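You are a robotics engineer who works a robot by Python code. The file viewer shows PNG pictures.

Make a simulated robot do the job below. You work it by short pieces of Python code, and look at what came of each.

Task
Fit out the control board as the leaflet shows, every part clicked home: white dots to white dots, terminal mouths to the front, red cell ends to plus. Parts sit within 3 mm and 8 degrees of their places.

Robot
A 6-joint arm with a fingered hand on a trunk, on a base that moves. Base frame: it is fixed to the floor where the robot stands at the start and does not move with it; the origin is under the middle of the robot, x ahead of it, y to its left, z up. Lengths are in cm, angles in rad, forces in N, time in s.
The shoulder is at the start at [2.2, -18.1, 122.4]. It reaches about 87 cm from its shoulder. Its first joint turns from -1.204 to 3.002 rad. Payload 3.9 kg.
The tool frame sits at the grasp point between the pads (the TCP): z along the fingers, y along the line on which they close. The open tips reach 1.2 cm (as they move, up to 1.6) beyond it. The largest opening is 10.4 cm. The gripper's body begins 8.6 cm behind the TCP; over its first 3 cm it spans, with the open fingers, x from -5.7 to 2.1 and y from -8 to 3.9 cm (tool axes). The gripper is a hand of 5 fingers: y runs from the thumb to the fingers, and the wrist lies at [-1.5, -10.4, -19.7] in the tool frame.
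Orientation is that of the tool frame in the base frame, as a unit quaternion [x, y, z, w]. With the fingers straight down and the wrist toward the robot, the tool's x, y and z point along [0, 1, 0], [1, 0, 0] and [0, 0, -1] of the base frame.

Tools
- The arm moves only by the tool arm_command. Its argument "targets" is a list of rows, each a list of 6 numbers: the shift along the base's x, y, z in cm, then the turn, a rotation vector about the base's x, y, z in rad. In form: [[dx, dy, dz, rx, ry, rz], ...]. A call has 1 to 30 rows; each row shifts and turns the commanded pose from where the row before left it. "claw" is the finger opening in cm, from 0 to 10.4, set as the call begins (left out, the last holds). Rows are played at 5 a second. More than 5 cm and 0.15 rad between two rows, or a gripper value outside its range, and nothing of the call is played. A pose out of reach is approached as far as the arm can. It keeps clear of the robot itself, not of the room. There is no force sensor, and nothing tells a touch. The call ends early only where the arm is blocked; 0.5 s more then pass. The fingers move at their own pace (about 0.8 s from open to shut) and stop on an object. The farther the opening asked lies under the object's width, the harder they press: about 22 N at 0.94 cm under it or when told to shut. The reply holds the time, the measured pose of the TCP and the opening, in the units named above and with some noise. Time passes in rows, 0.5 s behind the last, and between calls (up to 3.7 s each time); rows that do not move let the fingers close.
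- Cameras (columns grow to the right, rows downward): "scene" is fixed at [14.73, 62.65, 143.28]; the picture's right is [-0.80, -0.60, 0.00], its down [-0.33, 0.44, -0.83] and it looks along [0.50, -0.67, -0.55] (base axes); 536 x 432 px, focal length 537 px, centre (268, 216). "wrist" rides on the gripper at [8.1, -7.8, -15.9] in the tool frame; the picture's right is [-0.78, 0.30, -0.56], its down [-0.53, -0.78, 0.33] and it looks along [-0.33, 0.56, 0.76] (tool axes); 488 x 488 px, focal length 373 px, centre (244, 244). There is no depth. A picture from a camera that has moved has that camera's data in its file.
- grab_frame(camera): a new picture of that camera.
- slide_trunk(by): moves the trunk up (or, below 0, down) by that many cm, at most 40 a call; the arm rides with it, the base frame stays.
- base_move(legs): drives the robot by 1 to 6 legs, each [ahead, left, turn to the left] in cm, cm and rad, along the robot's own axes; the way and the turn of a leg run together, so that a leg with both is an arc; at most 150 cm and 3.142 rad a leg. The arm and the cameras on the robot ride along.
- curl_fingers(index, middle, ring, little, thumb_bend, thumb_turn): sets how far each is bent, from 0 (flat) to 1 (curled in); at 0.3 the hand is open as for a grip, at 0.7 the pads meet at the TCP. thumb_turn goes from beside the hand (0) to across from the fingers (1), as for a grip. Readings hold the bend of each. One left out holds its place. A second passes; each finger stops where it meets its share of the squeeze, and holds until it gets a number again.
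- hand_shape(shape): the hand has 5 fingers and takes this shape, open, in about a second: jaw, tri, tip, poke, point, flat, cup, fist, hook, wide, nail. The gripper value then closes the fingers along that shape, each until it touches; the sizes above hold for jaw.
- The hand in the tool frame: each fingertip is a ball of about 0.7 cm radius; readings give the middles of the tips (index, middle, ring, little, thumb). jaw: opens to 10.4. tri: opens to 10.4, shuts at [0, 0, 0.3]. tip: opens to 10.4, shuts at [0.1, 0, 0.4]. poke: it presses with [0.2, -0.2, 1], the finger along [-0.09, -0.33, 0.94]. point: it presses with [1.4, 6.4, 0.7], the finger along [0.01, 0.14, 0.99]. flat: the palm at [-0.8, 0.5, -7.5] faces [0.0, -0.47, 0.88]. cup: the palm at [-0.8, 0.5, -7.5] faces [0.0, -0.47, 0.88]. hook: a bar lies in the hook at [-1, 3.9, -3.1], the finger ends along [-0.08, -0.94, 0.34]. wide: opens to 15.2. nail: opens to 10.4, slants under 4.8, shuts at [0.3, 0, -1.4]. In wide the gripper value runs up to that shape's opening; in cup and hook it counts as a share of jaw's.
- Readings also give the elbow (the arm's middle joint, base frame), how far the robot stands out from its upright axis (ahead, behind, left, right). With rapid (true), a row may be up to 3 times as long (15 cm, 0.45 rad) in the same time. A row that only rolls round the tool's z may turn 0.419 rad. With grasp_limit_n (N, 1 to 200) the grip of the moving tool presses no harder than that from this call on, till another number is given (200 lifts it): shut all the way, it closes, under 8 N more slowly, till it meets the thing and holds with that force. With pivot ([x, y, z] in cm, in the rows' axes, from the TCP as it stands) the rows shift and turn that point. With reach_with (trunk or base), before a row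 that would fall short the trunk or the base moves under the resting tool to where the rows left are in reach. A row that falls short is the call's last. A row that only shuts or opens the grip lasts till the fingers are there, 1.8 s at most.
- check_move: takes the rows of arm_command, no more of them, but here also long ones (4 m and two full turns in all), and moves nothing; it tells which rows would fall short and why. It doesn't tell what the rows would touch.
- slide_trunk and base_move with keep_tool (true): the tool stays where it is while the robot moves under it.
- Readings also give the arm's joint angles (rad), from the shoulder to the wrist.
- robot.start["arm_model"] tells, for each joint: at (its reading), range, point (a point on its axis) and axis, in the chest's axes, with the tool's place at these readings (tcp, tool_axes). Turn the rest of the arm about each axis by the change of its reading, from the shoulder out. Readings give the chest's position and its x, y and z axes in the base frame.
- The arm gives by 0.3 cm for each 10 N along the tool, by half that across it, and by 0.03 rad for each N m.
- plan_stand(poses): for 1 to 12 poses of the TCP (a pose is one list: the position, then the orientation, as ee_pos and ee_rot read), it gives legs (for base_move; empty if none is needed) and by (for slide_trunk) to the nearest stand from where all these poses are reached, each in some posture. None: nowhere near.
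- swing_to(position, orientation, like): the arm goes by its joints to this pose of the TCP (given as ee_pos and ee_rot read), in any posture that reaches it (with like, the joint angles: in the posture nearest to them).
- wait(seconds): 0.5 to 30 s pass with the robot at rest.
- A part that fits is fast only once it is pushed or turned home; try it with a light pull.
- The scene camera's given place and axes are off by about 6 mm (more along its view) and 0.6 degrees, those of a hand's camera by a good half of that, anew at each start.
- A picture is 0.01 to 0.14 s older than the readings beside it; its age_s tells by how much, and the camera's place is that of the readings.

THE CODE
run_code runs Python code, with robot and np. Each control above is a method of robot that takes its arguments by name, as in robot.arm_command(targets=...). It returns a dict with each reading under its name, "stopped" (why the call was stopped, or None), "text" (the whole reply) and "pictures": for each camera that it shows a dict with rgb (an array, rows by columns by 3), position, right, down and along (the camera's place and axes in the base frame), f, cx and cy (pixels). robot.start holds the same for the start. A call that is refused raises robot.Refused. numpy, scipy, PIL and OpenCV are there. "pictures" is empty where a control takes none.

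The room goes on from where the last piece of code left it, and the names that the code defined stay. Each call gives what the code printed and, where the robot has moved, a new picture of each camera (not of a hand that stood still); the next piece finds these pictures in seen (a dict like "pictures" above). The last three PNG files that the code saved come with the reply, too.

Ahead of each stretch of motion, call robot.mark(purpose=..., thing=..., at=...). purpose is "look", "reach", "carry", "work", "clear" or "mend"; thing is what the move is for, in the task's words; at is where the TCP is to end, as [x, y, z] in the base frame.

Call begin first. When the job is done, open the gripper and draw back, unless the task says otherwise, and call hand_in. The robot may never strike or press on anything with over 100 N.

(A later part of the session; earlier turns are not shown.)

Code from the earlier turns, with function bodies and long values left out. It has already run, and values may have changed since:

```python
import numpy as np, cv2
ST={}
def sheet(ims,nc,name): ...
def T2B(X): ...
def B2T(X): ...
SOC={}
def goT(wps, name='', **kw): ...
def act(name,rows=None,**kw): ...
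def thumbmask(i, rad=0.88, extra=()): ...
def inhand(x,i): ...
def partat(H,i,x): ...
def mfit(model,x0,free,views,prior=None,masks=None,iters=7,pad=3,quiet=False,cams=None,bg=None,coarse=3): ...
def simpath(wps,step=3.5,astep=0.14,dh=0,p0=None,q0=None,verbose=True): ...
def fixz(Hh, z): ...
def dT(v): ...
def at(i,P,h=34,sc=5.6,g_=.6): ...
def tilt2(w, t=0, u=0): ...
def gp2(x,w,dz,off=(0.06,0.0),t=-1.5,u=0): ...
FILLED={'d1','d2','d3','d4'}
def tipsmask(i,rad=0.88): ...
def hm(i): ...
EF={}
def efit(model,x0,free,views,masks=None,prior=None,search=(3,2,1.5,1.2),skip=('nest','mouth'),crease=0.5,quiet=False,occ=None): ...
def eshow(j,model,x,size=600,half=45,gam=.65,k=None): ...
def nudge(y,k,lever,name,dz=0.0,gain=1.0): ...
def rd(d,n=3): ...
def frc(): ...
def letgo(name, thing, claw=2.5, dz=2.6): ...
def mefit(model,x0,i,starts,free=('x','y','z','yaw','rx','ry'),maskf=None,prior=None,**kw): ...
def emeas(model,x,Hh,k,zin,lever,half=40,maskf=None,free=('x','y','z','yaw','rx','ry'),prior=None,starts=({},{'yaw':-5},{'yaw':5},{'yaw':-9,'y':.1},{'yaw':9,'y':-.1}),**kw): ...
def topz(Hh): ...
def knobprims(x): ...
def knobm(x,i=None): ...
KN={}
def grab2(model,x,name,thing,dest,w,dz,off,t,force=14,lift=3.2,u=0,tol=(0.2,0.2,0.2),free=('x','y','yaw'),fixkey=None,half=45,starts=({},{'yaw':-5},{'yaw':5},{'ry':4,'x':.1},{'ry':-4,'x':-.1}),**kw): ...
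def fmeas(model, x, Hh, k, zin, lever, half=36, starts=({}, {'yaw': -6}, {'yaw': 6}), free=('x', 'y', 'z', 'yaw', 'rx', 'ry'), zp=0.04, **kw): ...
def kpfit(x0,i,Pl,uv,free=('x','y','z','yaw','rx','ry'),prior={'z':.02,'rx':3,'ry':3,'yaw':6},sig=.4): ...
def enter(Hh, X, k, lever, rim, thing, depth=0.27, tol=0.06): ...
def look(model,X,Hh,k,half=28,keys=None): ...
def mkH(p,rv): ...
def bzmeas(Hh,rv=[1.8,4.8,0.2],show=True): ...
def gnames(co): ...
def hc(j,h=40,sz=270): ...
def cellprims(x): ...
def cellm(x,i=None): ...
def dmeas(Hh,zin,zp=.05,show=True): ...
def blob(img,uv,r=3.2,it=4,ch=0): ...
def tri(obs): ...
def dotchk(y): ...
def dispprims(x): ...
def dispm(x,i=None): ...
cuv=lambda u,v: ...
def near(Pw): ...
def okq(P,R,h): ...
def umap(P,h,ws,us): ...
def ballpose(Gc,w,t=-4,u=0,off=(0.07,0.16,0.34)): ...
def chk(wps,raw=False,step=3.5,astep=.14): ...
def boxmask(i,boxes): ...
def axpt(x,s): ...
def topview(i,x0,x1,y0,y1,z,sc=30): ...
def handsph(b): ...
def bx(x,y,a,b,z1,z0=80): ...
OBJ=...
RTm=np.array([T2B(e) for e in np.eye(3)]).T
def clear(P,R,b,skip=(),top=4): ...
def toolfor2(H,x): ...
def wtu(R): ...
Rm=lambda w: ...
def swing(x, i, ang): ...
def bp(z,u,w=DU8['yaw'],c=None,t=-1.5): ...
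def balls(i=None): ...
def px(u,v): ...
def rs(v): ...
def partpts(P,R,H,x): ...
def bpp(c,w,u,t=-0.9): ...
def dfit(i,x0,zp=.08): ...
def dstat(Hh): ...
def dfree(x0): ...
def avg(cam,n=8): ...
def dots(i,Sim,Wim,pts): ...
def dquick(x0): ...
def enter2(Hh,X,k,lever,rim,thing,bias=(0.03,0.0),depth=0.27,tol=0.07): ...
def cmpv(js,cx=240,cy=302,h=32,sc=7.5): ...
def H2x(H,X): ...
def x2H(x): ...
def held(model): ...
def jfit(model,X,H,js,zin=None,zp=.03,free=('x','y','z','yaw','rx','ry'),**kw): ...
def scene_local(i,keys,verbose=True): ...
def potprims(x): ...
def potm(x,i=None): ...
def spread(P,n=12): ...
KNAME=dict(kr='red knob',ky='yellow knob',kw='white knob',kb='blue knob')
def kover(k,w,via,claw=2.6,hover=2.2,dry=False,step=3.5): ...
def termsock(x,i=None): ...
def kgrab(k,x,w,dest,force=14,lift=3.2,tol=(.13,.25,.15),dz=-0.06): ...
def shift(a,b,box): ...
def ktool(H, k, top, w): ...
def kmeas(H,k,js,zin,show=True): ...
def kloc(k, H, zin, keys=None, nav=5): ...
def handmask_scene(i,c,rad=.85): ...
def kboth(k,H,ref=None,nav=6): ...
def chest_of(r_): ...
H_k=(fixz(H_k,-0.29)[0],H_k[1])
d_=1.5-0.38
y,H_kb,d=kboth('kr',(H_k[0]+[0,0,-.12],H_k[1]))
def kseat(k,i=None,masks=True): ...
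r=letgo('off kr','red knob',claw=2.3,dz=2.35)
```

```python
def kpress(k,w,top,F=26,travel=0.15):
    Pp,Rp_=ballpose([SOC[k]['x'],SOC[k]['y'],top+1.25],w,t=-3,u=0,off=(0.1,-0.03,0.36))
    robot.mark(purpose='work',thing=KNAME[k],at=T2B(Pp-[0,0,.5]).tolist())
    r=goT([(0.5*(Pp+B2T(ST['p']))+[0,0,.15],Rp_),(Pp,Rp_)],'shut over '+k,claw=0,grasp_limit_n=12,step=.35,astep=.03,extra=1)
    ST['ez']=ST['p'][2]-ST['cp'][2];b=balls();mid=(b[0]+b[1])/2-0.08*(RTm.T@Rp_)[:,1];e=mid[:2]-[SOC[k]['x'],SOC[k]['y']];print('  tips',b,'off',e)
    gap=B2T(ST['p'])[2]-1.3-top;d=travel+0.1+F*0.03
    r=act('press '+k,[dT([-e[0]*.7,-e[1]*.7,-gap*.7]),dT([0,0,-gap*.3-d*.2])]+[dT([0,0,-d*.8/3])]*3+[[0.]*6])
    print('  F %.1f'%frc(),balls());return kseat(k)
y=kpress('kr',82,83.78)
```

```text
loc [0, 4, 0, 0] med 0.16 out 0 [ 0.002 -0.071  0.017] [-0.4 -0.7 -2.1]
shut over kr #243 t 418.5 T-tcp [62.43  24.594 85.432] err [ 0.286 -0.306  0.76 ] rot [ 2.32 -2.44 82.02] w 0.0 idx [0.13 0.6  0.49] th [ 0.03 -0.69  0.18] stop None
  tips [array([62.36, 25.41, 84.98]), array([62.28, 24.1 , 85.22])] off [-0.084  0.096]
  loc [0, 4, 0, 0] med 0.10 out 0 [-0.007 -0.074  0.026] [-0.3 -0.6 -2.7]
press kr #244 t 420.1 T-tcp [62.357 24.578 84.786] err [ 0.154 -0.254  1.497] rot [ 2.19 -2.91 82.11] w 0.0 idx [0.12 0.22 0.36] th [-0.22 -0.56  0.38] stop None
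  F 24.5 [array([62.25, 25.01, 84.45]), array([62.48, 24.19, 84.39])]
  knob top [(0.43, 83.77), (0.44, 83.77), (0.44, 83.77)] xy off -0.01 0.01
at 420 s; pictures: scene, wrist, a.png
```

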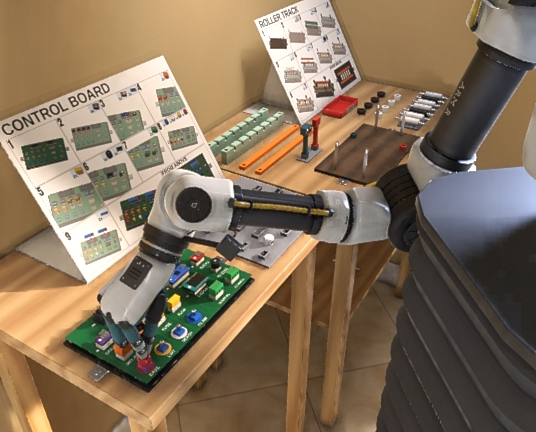

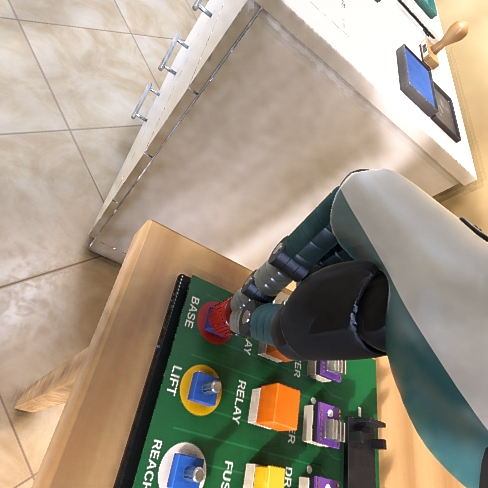

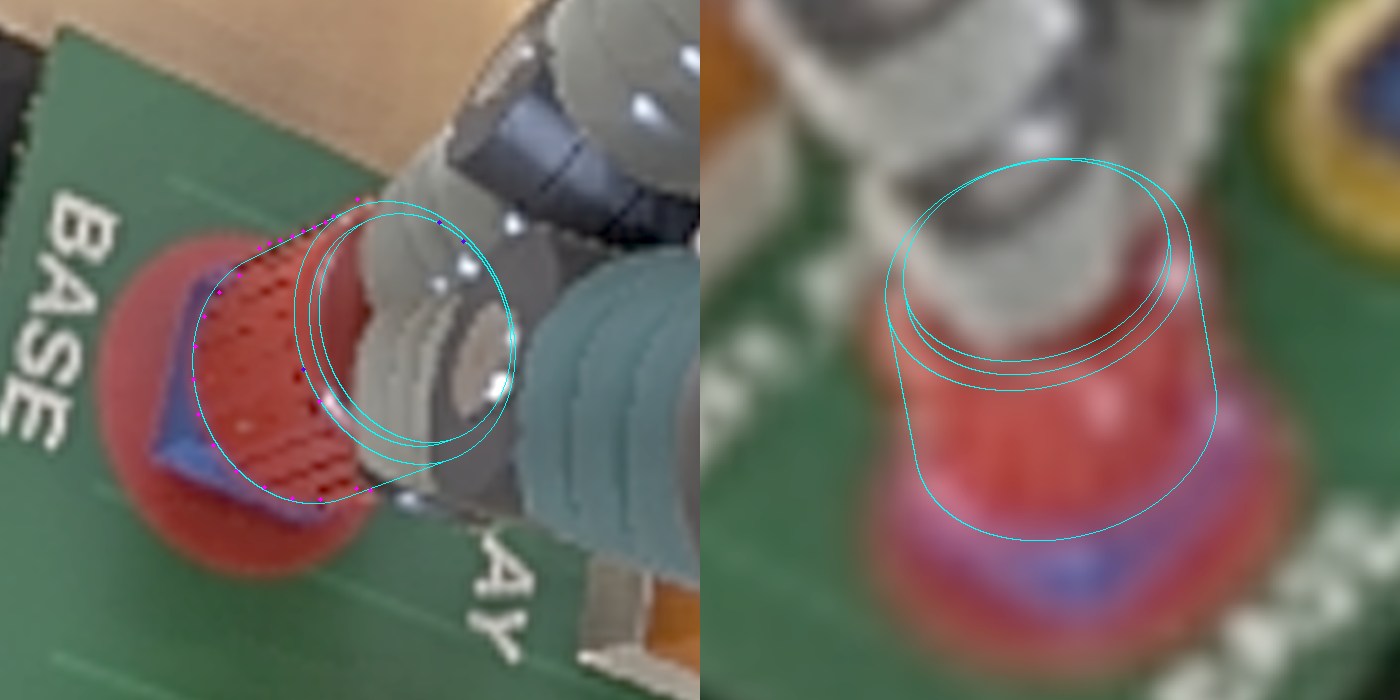

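```python
FILLED.add('kr');OBJ['kr']=bx(62.393,24.58,.9,.9,83.8)
robot.mark(purpose='clear',thing='red knob',at=(ST['p']+[0,0,1.0]).tolist())
robot.arm_command(targets=[dT([0,0,0.7]),dT([0,0,0.9])]);ST['cp']=ST['cp']+np.array([0,0,1.6])
ST['p']=ST['cp']+T2B([0.25,-0.2,0.8])
for k in KN:KN[k]=dict(KN[k],z=81.94,hb=1.48)
def kover(k,w,via,claw=2.6,hover=2.2,dry=False,step=3.5):
    GP=gp2(KN[k],w,0.0,off=(0.04,0.17),t=-2);wps=via+[(GP[0]+[0,0,hover],GP[1])];Q=simpath(wps+[GP]);print(chk(wps+[GP]))
    if dry or Q is None:return
    robot.mark(purpose='reach',thing=KNAME[k],at=T2B(GP[0]).tolist())
    goT(wps,'over '+k,claw=claw,extra=1,astep=.14,step=step)
    i=ST['i'];y=efit(knobm,KN[k],['x','y'],[i],masks={i:tipsmask(i)},skip=('cap',));ym=mfit(knobm,KN[k],['x','y'],[i],masks={i:tipsmask(i)},iters=4)
    sheet([eshow(i,knobm,y,600,45)],1,'a.png');print(ST['r']['fingertips'][0],ST['r']['fingertips'][4]);return dict(y,x=(y['x']+ym['x'])/2,y=(y['y']+ym['y'])/2)
ky=kover('ky',-50,[([63.0,22.5,86.7],tilt2(76,-2,0)),([68.5,9,86.8],tilt2(25,-2,0)),([77.3,-8.5,85.6],tilt2(-42,-2,0))],claw=2.45)
```

```text
rows 19 sig 0.35 lim 0.56 body 0.23 maxstep 0.16 end [ 0.069  0.546  1.22  -0.139 -1.284  1.582]
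(19, 'every row is in reach')
  loc [46, 0, 0, 1] med 0.13 out 0 [ 0.069 -0.034 -0.079] [ 0.7  1.7 -1. ]
over ky #245 t 425.6 T-tcp [ 78.67  -10.652  84.122] err [0.221 0.171 0.788] rot [ -1.73  -2.52 -49.92] w 2.43 idx [0.06 1.9  0.44] th [ 0.03 -1.98  0.3 ] stop None
  E: x=78.882(0.01) y=-11.082(0.01) cost 0.42 n 35
x=78.864 y=-11.105 rms 7.9 [245]
[0.06, 1.9, 0.44] [0.03, -1.98, 0.3]
at 426 s; pictures: scene, wrist, a.png
```

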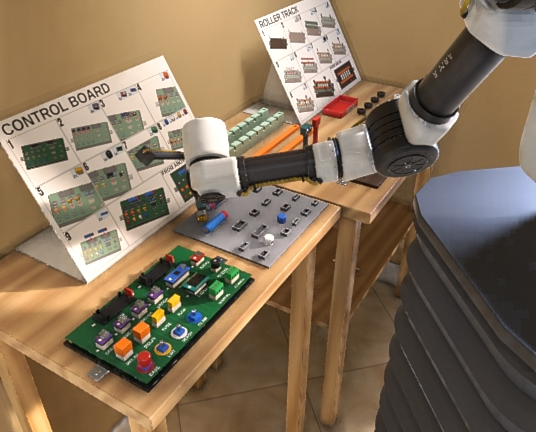

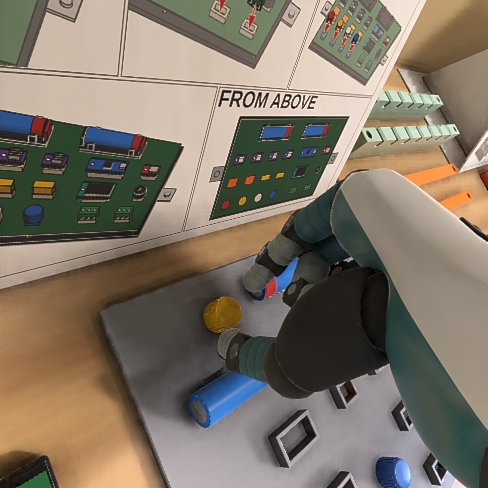

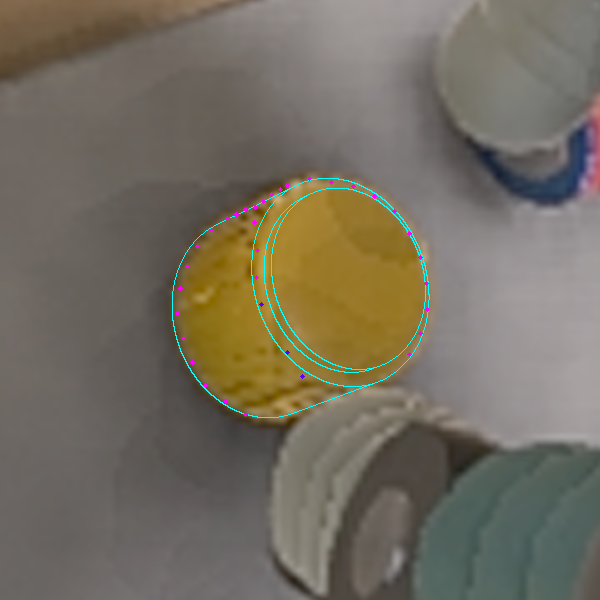

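```python
def kgrab(k,x,w,dest,force=14,lift=3.2,tol=(.11,.25,.15),dz=0.0):
    GP=gp2(x,w,dz,off=(0.04,0.17),t=-2);d0=B2T(ST['p'])[2]-GP[0][2]
    goT([(GP[0]+[0,0,d0*.6],GP[1]),GP],'at '+k,step=1.1,extra=1)
    i=ST['i'];y=efit(knobm,x,['x','y'],[i],masks={i:tipsmask(i)},prior={'x':.05,'y':.05},skip=('cap',))
    want=GP[1].T@(T2B([x['x'],x['y'],x['z']])-T2B(GP[0]));got,Rh=inhand(dict(y,yaw=w),i);d=got-want;print('  grasp error in tool axes',d,'got',got,'ez %.2f'%(ST['p'][2]-ST['cp'][2]))
    if (np.abs(d)>tol).any():
        v=ST['R']@(d*0.7);act('nudge',[[float(a) for a in v]+[0.,0,0]]);i=ST['i'];y=efit(knobm,y,['x','y'],[i],masks={i:tipsmask(i)},prior={'x':.05,'y':.05},skip=('cap',));got,Rh=inhand(dict(y,yaw=w),i);print('  corrected',got)
    robot.mark(purpose='carry',thing=KNAME[k],at=T2B(dest).tolist())
    act('lift '+k,[[0.]*6,[0,0,.1*lift,0,0,0],[0,0,.35*lift,0,0,0],[0,0,.55*lift,0,0,0]],claw=0.0,grasp_limit_n=force)
    i=ST['i'];out=[]
    for s in((0,0),(.12,0),(-.12,0),(0,.12),(0,-.12)):
        H0_=(np.array([got[0]+s[0],0.12+s[1],got[2]]),Rh);Hk,yk=jfit(knobm,x,H0_,[i],free=('x','y','z','rx','ry'),skip=('cap',),quiet=True,search=(4,3,2,1.5,1.2));out.append((yk['cost'],Hk,yk,EF['ob']))
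    out.sort(key=lambda a:a[0]);_,Hk,yk,EF['ob']=out[0];print('  costs',[round(float(o[0]),2) for o in out],'in hand',rd({q:yk[q] for q in('x','y','z','rx','ry')}),'as grasped',rd({q:H2x((got,Rh),x)[q] for q in('x','y','z','rx','ry')}))
    print('  ',ST['r']['width'],ST['r']['fingertips'][0],ST['r']['fingertips'][4]);scene_local(i,[])
    sheet([eshow(i,held(knobm),yk,700,40),eshow('S%d'%i,held(knobm),yk,700,14)],2,'a.png');return Hk,(got,Rh)
H_k,H_k0=kgrab('ky',ky,-50,[SOC['ky']['x'],SOC['ky']['y'],83.7])
```

```text
loc [38, 0, 0, 1] med 0.17 out 0 [ 0.074  0.005 -0.013] [-0.1 -0.1 -0.1]
at ky #246 t 427.4 T-tcp [ 78.741 -11.179  81.883] err [ 0.228 -0.019  0.736] rot [ -0.87  -2.06 -49.88] w 2.43 idx [0.06 1.9  0.44] th [ 0.03 -1.98  0.3 ] stop None
  E: x=78.886(0.01) y=-11.145(0.01) cost 0.43 n 36
  grasp error in tool axes [ 0.093 -0.1   -0.054] got [ 0.133  0.07  -0.054] ez 0.74
  loc [43, 0, 0, 2] med 0.16 out 0 [ 0.1   -0.019  0.052] [ 0.6  0.7 -0.6]
lift ky #247 t 429.4 T-tcp [ 78.635 -11.197  85.228] err [ 0.122 -0.037  0.882] rot [ -0.86  -2.1  -49.88] w 1.31 idx [0.06 1.32 0.42] th [ 0.01 -1.33  0.3 ] stop None
  costs [0.49, 0.56, 0.57, 0.57, 0.58] in hand {'x': 0.308, 'y': 0.096, 'z': -0.048, 'rx': -1.878, 'ry': 0.854} as grasped {'x': 0.133, 'y': 0.07, 'z': -0.054, 'rx': -0.082, 'ry': 2.167}
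   1.31 [0.06, 1.32, 0.42] [0.01, -1.33, 0.3]
at 429 s; pictures: scene, wrist, a.png
```

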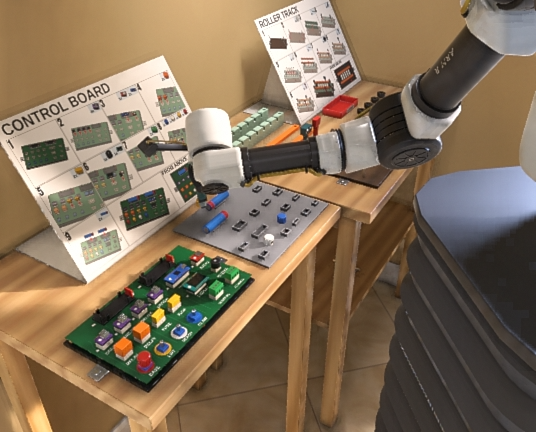

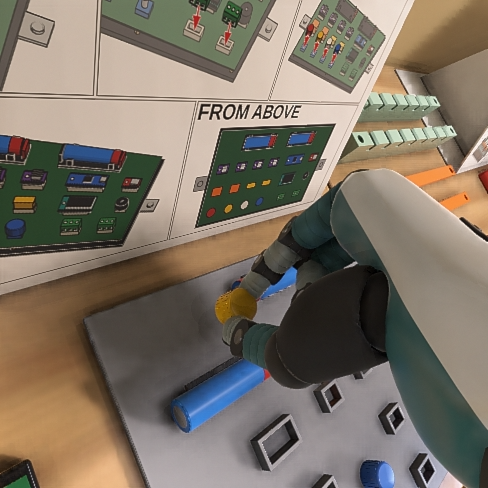

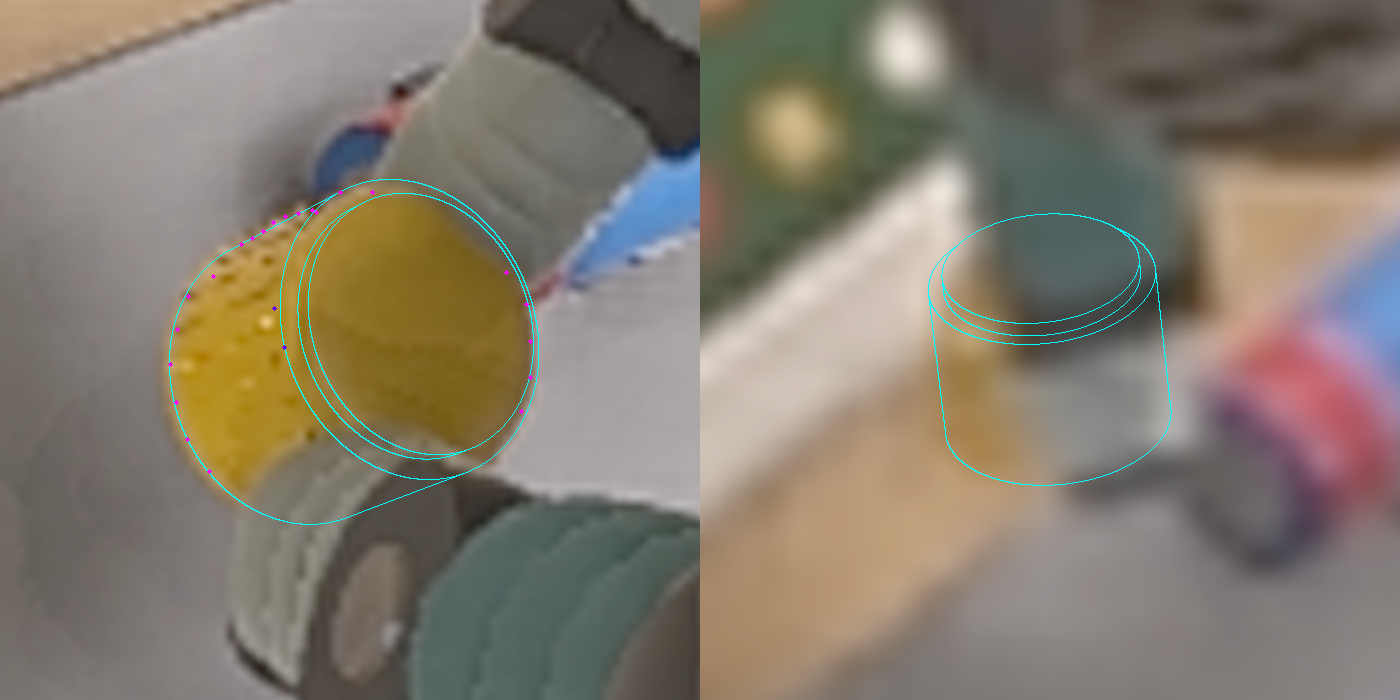

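```python
KRIM=83.13+1.48
def kcarry(k,H,w,via,hover=1.0):
    Pn=ktool(H,k,KRIM,w);print(Pn[0],wtu(Pn[1]),clear(Pn[0]-[0,0,.85],Pn[1],1.9,skip=(k,'board'),top=3))
    wps=via+[(Pn[0]+[0.3,-1.5,hover+.8],Pn[1]),(Pn[0]+[0,0,hover],Pn[1])];print(chk(wps));Q_=simpath(wps)
    if Q_ is None:return
    robot.mark(purpose='carry',thing=KNAME[k],at=T2B(Pn[0]-[0,0,.85]).tolist())
    goT(wps,'carry '+k,extra=1,astep=.14);ST['ez']=ST['p'][2]-ST['cp'][2]
    y,Hk=kmeas(H,k,[ST['i']],H[0][2],show=False);y,Hb,d=kboth(k,Hk);print('  in hand (both)',Hb[0]);return Hk,Hb
H_k=fixz(H_k,-0.1)
H_k,H_kb=kcarry('ky',H_k,66,[([77.3,-8.3,86.3],tilt2(-42,-2,0)),([67.5,9.5,86.7],tilt2(38,-2,0))])
```

```text
[62.646 20.581 84.498] {'w': np.float64(66.0), 'u': np.float64(1.9), 't': np.float64(-0.9)} [(0.33, 'kr', 'indexT'), (1.35, 'r1', 'indexT'), (1.47, 'r2', 'indexT')]
(16, 'every row is in reach')
rows 16 sig 0.35 lim 0.61 body 0.20 maxstep 0.18 end [ 0.007  0.208  1.808  0.496 -1.209 -0.402]
  loc [0, 6, 0, 0] med 0.13 out 0 [-0.052 -0.092  0.063] [-0.7 -0.4 -0.9]
carry ky #248 t 433.3 T-tcp [62.767 20.683 85.414] err [0.244 0.065 0.797] rot [ 3.47  0.62 65.93] w 1.31 idx [0.06 1.32 0.42] th [ 0.01 -1.33  0.3 ] stop None
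  costs [0.27, 0.28, 0.33, 0.33, 0.33] in hand {'x': 0.378, 'y': 0.058, 'z': -0.098, 'rx': -1.654, 'ry': -0.61}
  part at 62.448 20.885 85.535  tip off 0.064 0.167  rx 1.4 ry -1.9 yaw 65.8
   1.31 [0.06, 1.32, 0.42] [0.01, -1.33, 0.3] F 0.0
  pots seen shifted by [[0.01, 0.01, 117.0], [0.02, 0.01, 132.0]] -> tip off [0.05  0.158] top 85.54
  E: x=62.477(0.04) y=20.892(0.03) z=85.438(0.05) rx=2.692(1.46) ry=0.559(1.58) cost 0.38 n 43
  both: top 85.44 (was 85.54) tip off [0.092 0.183] rx 2.7 ry 0.6
  in hand (both) [ 0.342  0.086 -0.004]
at 433 s; pictures: scene, wrist, a.png
```

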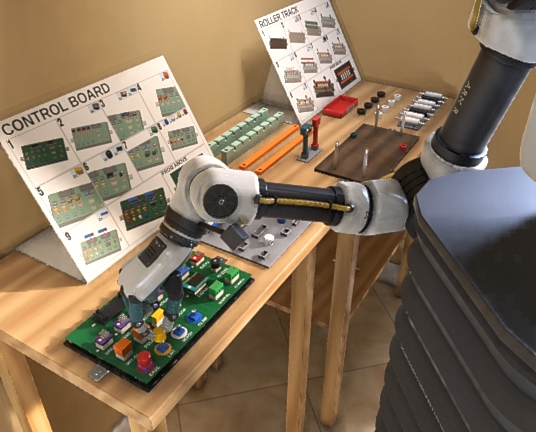

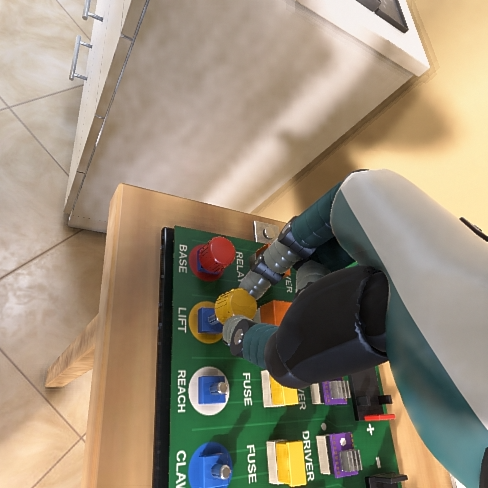

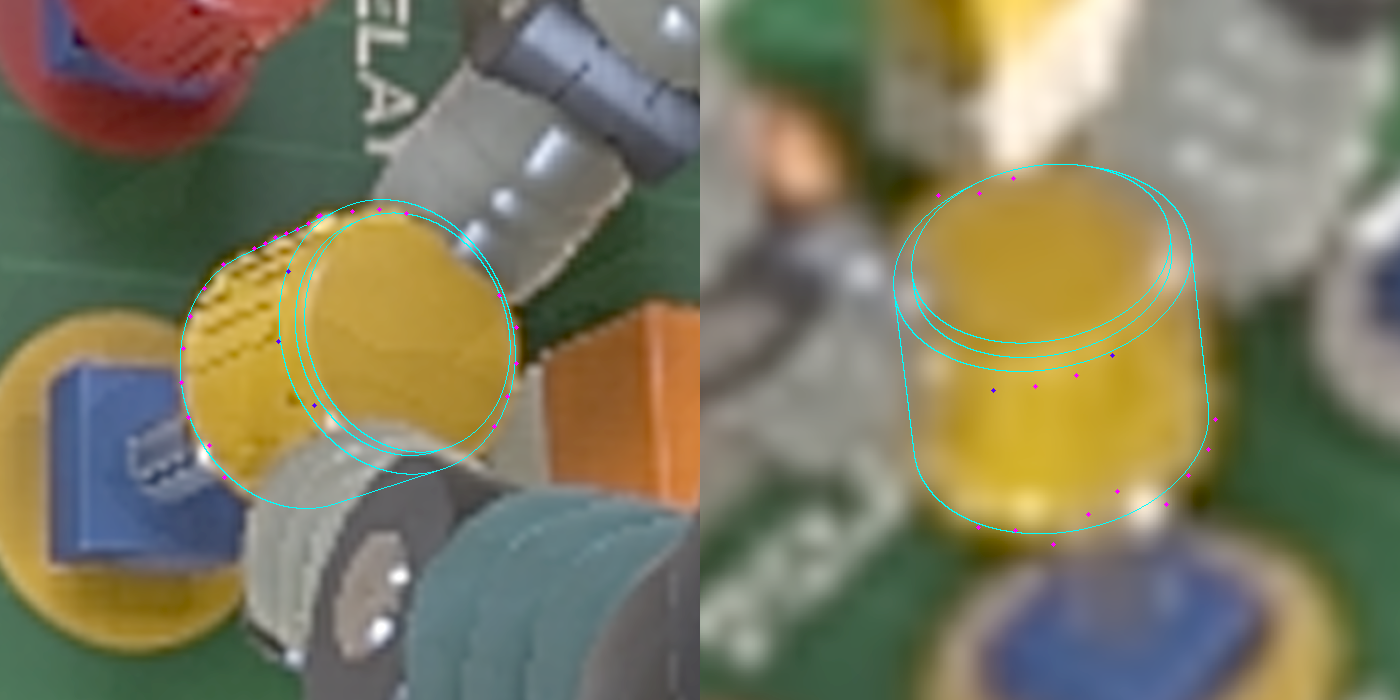

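```python
H_k=fixz(H_k,-0.04)
r=act('lower ky',[dT([-0.04,-0.05,-0.38]),dT([0,0,-0.26]),[0.]*6]);ST['ez']=ST['p'][2]-ST['cp'][2]
y,H_kb,d=kboth('ky',H_k);print(H_kb[0],r['fingertips'][0],r['fingertips'][4])
```

```text
loc [0, 7, 0, 0] med 0.11 out 0 [-0.035 -0.15   0.076] [-1.2 -0.3 -1.5]
lower ky #249 t 434.2 T-tcp [62.784 20.427 84.807] err [ 0.3   -0.141  0.83 ] rot [ 3.54  0.59 65.9 ] w 1.31 idx [0.06 1.32 0.42] th [ 0.01 -1.33  0.3 ] stop None
  pots seen shifted by [[0.01, 0.01, 96.0], [0.03, -0.01, 126.0]] -> tip off [ 0.096 -0.069] top 84.87
  E: x=62.469(0.05) y=20.605(0.03) z=84.866(0.05) rx=3.050(1.51) ry=0.736(1.68) cost 0.34 n 41
  both: top 84.87 (was 84.87) tip off [ 0.08  -0.095] rx 3.1 ry 0.7
[ 0.342  0.045 -0.039] [0.06, 1.32, 0.42] [0.01, -1.33, 0.3]
at 434 s; pictures: scene, wrist, a.png
```

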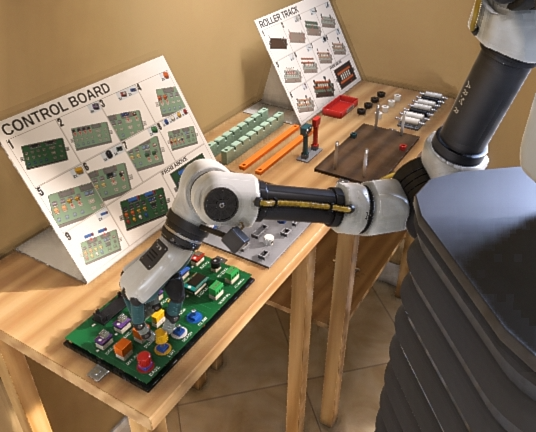

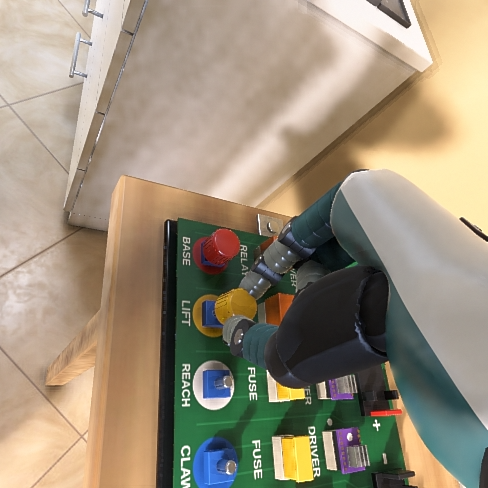

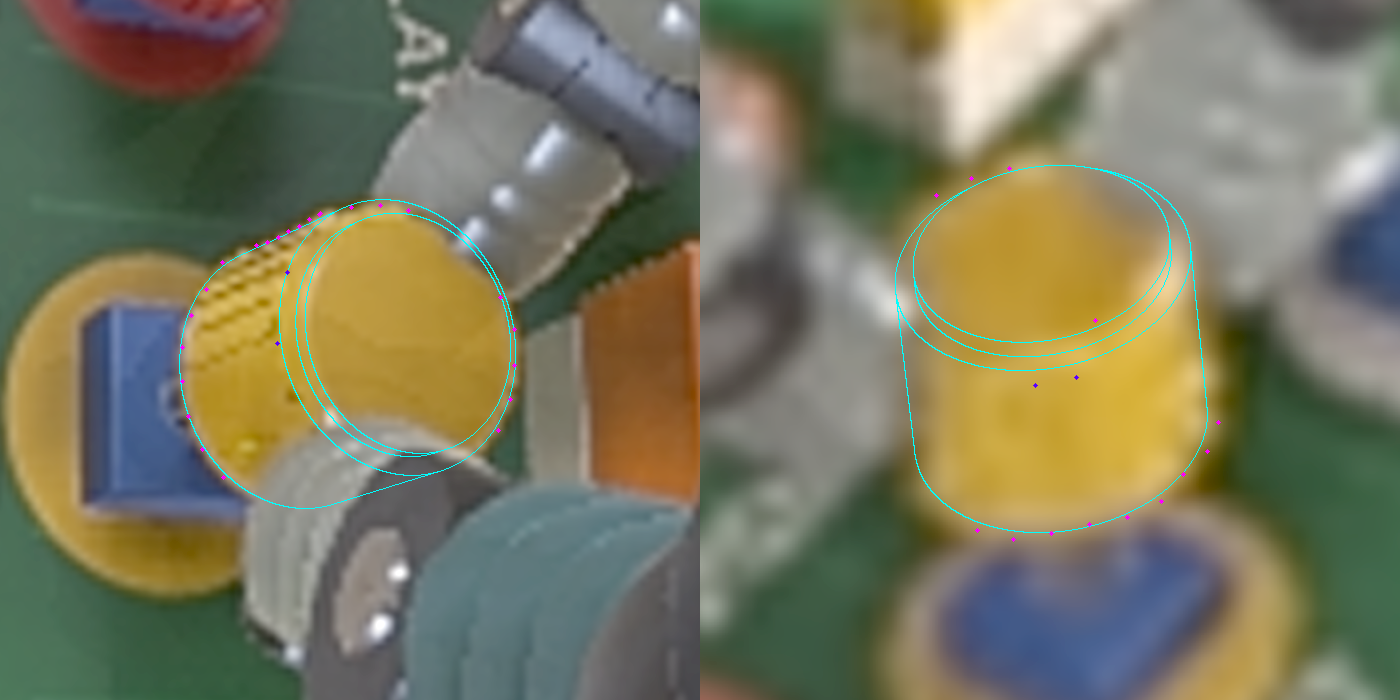

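```python
def konto(k,H,e,top,depth=0.21):
    robot.mark(purpose='work',thing=KNAME[k],at=(ST['p']+[0,0,83.77-top]).tolist());d_=top-KRIM+depth
    r=act('onto shaft',[dT([-e[0],-e[1],-0.04]),dT([0,0,-(d_-.04)*.38]),dT([0,0,-(d_-.04)*.34]),dT([0,0,-(d_-.04)*.28]),[0.]*6])
    y,Hb,d=kboth(k,H);print('  ',Hb[0],r['fingertips'][0],r['fingertips'][4],'F %.1f'%frc())
    import shutil;shutil.copy('a.png','b.png');cmpv([ST['i']-1,ST['i']],cx=234,cy=306);return y
y=konto('ky',H_k,(0.075,-0.07),84.87)
```

```text
loc [0, 7, 0, 0] med 0.14 out 0 [ 0.008 -0.128  0.039] [-0.9 -0.1 -1.3]
onto shaft #250 t 435.7 T-tcp [62.662 20.463 84.535] err [ 0.253 -0.175  1.029] rot [ 3.61  0.63 65.89] w 1.31 idx [0.06 1.32 0.42] th [ 0.01 -1.2   0.19] stop None
  pots seen shifted by [[0.01, 0.01, 89.0], [0.02, 0.02, 100.0]] -> tip off [-0.018 -0.047] top 84.60
  E: x=62.370(0.04) y=20.668(0.03) z=84.520(0.04) rx=3.695(1.52) ry=0.836(1.76) cost 0.44 n 41
  both: top 84.52 (was 84.60) tip off [-0.022 -0.016] rx 3.7 ry 0.8
   [0.343 0.087 0.036] [0.06, 1.32, 0.42] [0.01, -1.2, 0.19] F 6.6
at 436 s; pictures: scene, wrist, b.png, a.png
```

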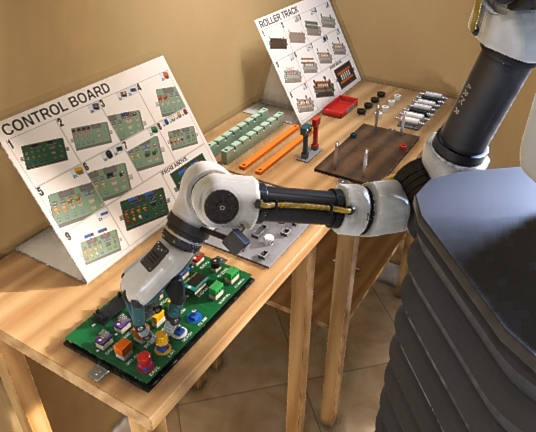

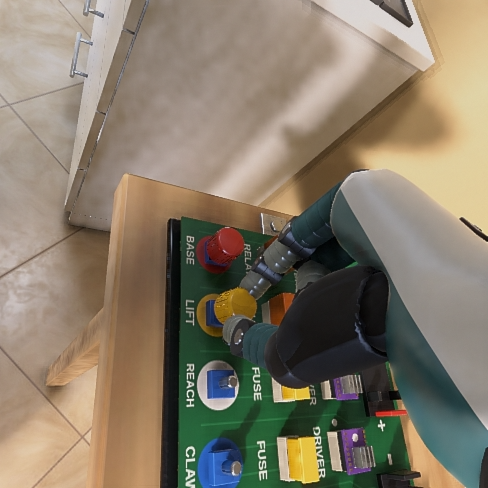

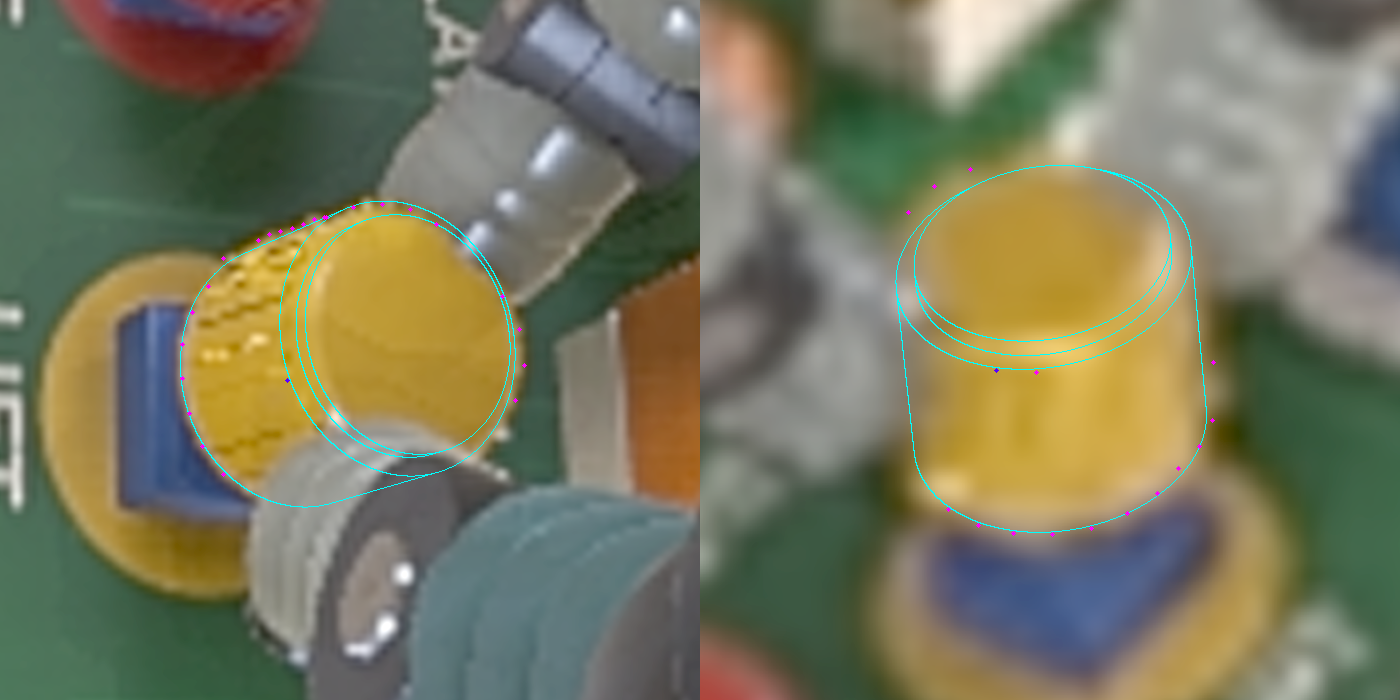

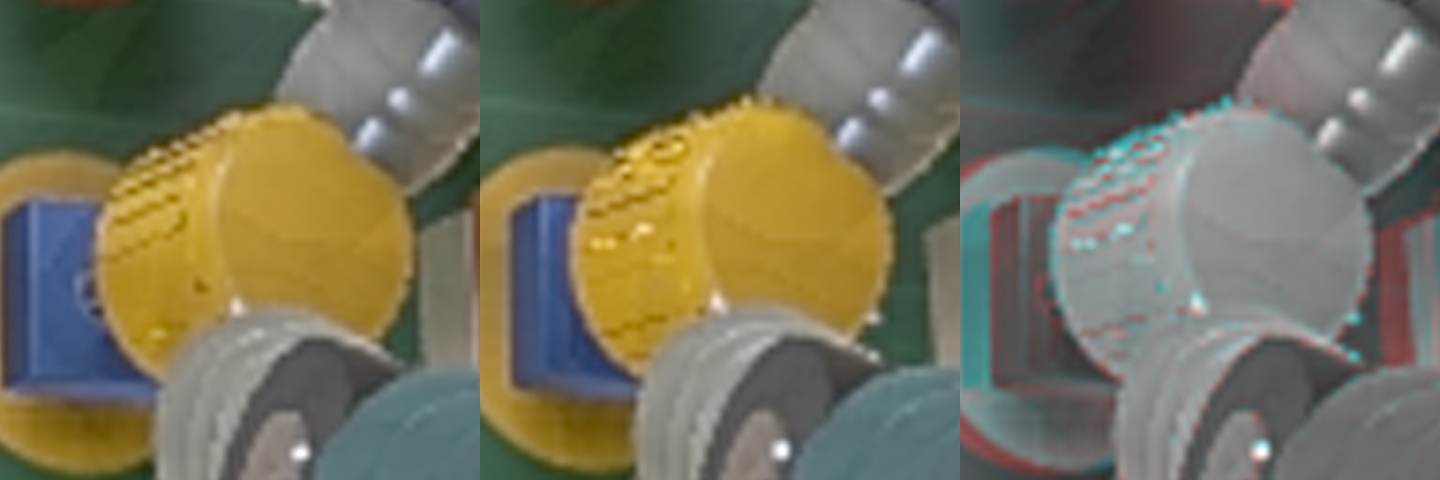

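```python
r=act('slide',[dT([0.01,0.06,0.04]),dT([0.01,0.07,0.0]),[0.]*6])
y,H_kb,d=kboth('ky',H_k);print(H_kb[0],r['fingertips'][0],r['fingertips'][4],'F %.1f'%frc())
import shutil;shutil.copy('a.png','b.png');cmpv([ST['i']-2,ST['i']],cx=234,cy=306)
```

```text
loc [0, 6, 0, 0] med 0.19 out 0 [-0.063 -0.102  0.029] [-0.7  0.  -1. ]
slide #251 t 436.4 T-tcp [62.625 20.56  84.425] err [ 0.196 -0.209  0.878] rot [ 3.59  0.64 65.89] w 1.31 idx [0.06 1.32 0.42] th [ 0.01 -1.2   0.19] stop None
  pots seen shifted by [[0.01, 0.01, 91.0], [0.03, -0.0, 84.0]] -> tip off [-0.06   0.059] top 84.49
  E: x=62.282(0.04) y=20.739(0.03) z=84.509(0.05) rx=3.157(1.30) ry=0.346(1.64) cost 0.35 n 42
  both: top 84.51 (was 84.49) tip off [-0.098  0.043] rx 3.2 ry 0.3
[ 0.376  0.039 -0.062] [0.06, 1.32, 0.42] [0.01, -1.2, 0.19] F 1.6
at 436 s; pictures: scene, wrist, b.png, a.png
```

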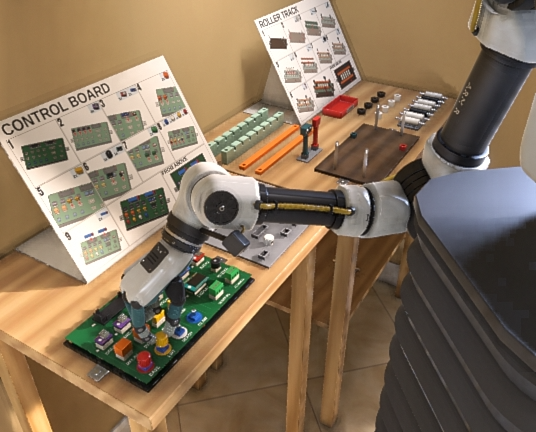

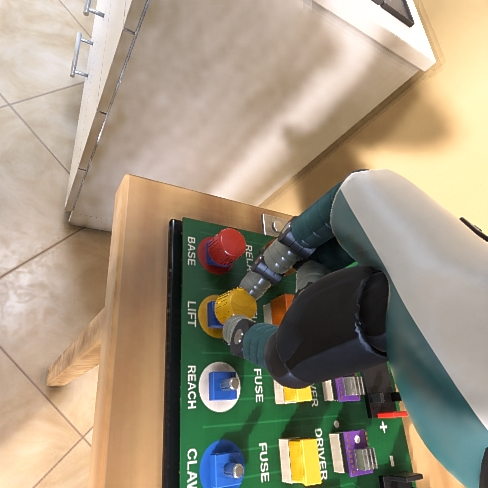

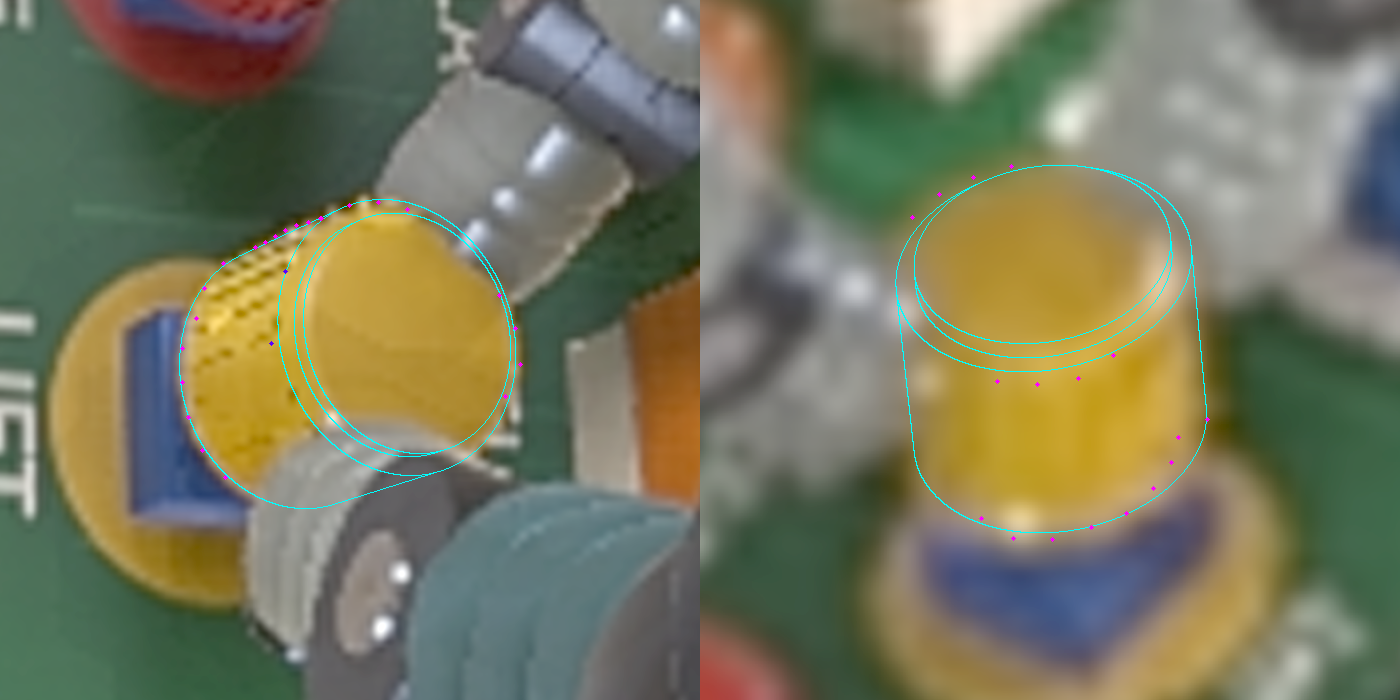

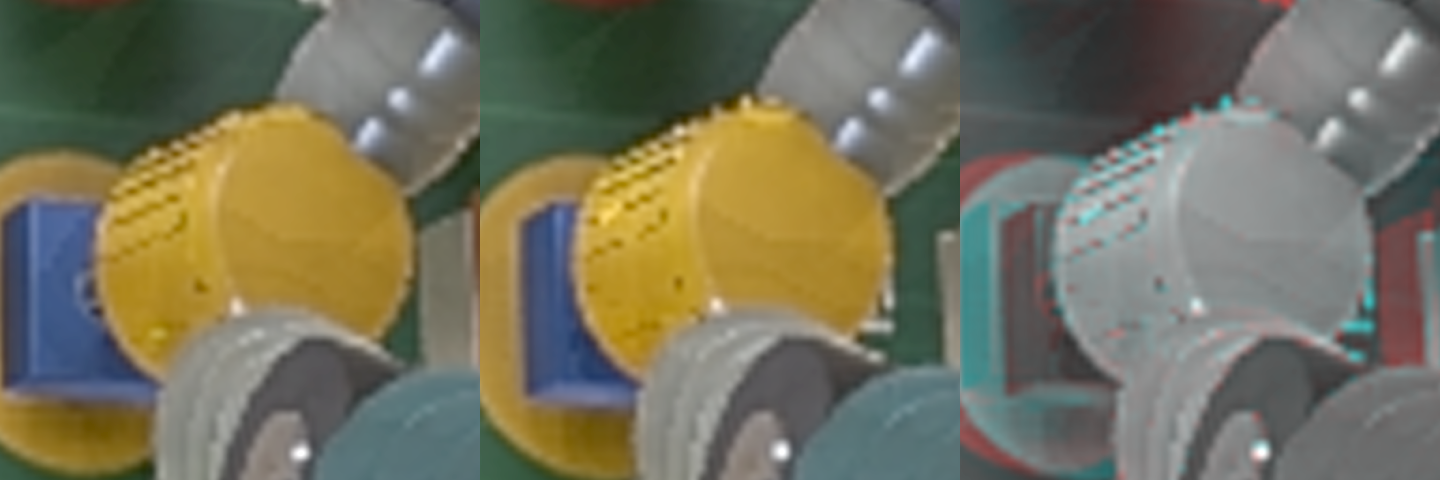

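```python
def khome(k,H,F=15):
    top=partat(H,ST['i'],KN[k])['z'];d1=top-84.12
    r=act('on shaft',[dT([0,0,-d1/2])]*2);f=frc();top=partat(H,ST['i'],KN[k])['z'];print('  F %.1f top %.2f'%(f,top))
    if f>7:return kboth(k,H)
    d2=top-83.77+0.08+(F-max(f,0))*0.03
    r=act('push',[dT([0,0,-d2/4])]*4+[[0.]*6]);print('  F %.1f top(hand) %.2f'%(frc(),partat(H,ST['i'],KN[k])['z']),r['width'],r['fingertips'][0],r['fingertips'][4])
    return kseat(k)
y=khome('ky',H_k)
```

```text
loc [0, 6, 0, 0] med 0.15 out 0 [-0.048 -0.123  0.029] [-0.8  0.1 -2.2]
on shaft #252 t 437.2 T-tcp [62.582 20.55  84.081] err [ 0.153 -0.218  0.901] rot [ 3.52  0.63 65.95] w 1.31 idx [0.06 1.32 0.42] th [ 0.01 -1.2   0.19] stop None
  F 2.4 top 84.14
  loc [0, 6, 0, 0] med 0.14 out 0 [-0.03  -0.108  0.03 ] [-0.7 -0.1 -1. ]
push #253 t 438.2 T-tcp [62.692 20.632 83.626] err [ 0.264 -0.136  1.277] rot [ 3.46  0.27 65.87] w 1.3 idx [0.14 1.24 0.27] th [ 0.1  -1.28  0.31] stop None
  F 14.9 top(hand) 83.69 1.3 [0.14, 1.24, 0.27] [0.1, -1.28, 0.31]
  knob top [(0.7, 83.74), (0.73, 83.72), (0.75, 83.75)] xy off 0.00 0.00
at 438 s; pictures: scene, wrist, a.png
```

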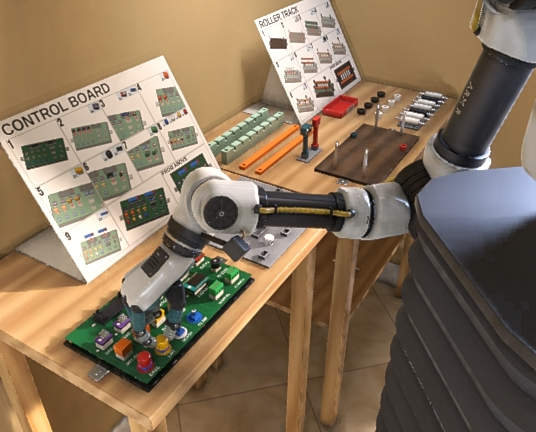

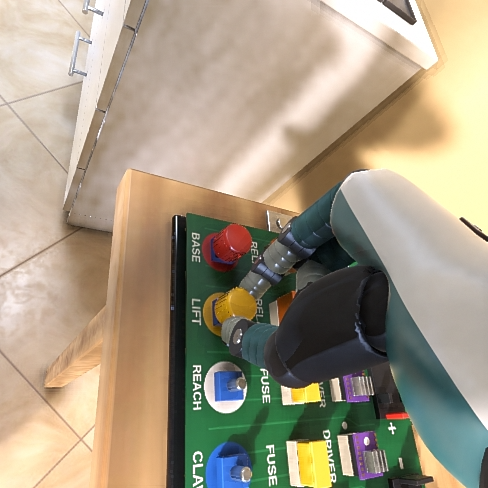

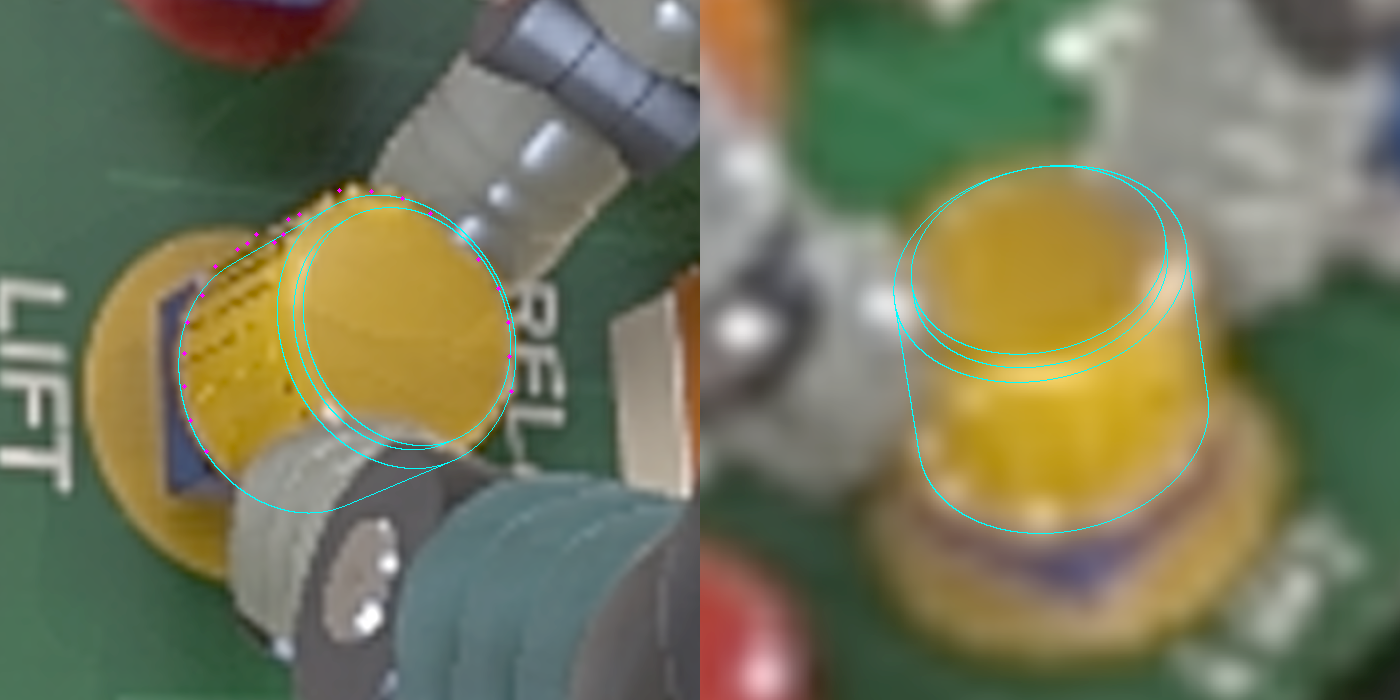

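```python
r=act('light pull',[dT([0,0,0.3]),dT([0,0,0.25]),dT([0,0,0.2]),[0.]*6])
print('F %.1f'%frc(),'top(hand) %.2f'%partat(H_k,ST['i'],KN['ky'])['z'],r['width'],r['fingertips'][0],r['fingertips'][4])
y=kseat('ky');shutil.copy('a.png','b.png')
js=[ST['i']-1,ST['i']];ims=[at(j,[62.371,20.777,83.0],h=36,sc=6.5,g_=.7) for j in js];g=[cv2.cvtColor(a,cv2.COLOR_RGB2GRAY) for a in ims];ims.append(np.dstack([g[0],g[1],g[1]]));sheet(ims,3,'a.png')
```

```text
loc [0, 6, 0, 0] med 0.20 out 0 [ 0.031 -0.191  0.022] [-1.3 -0.3 -2. ]
light pull #254 t 439.1 T-tcp [62.621 20.584 83.876] err [ 0.192 -0.184  0.778] rot [ 3.57  0.72 65.92] w 1.27 idx [0.14 1.24 0.27] th [ 0.1  -1.28  0.31] stop None
F -1.8 top(hand) 83.94 1.27 [0.14, 1.24, 0.27] [0.1, -1.28, 0.31]
  knob top [(0.75, 83.76), (0.78, 83.75), (0.78, 83.75)] xy off 0.00 0.00
at 439 s; pictures: scene, wrist, b.png, a.png
```

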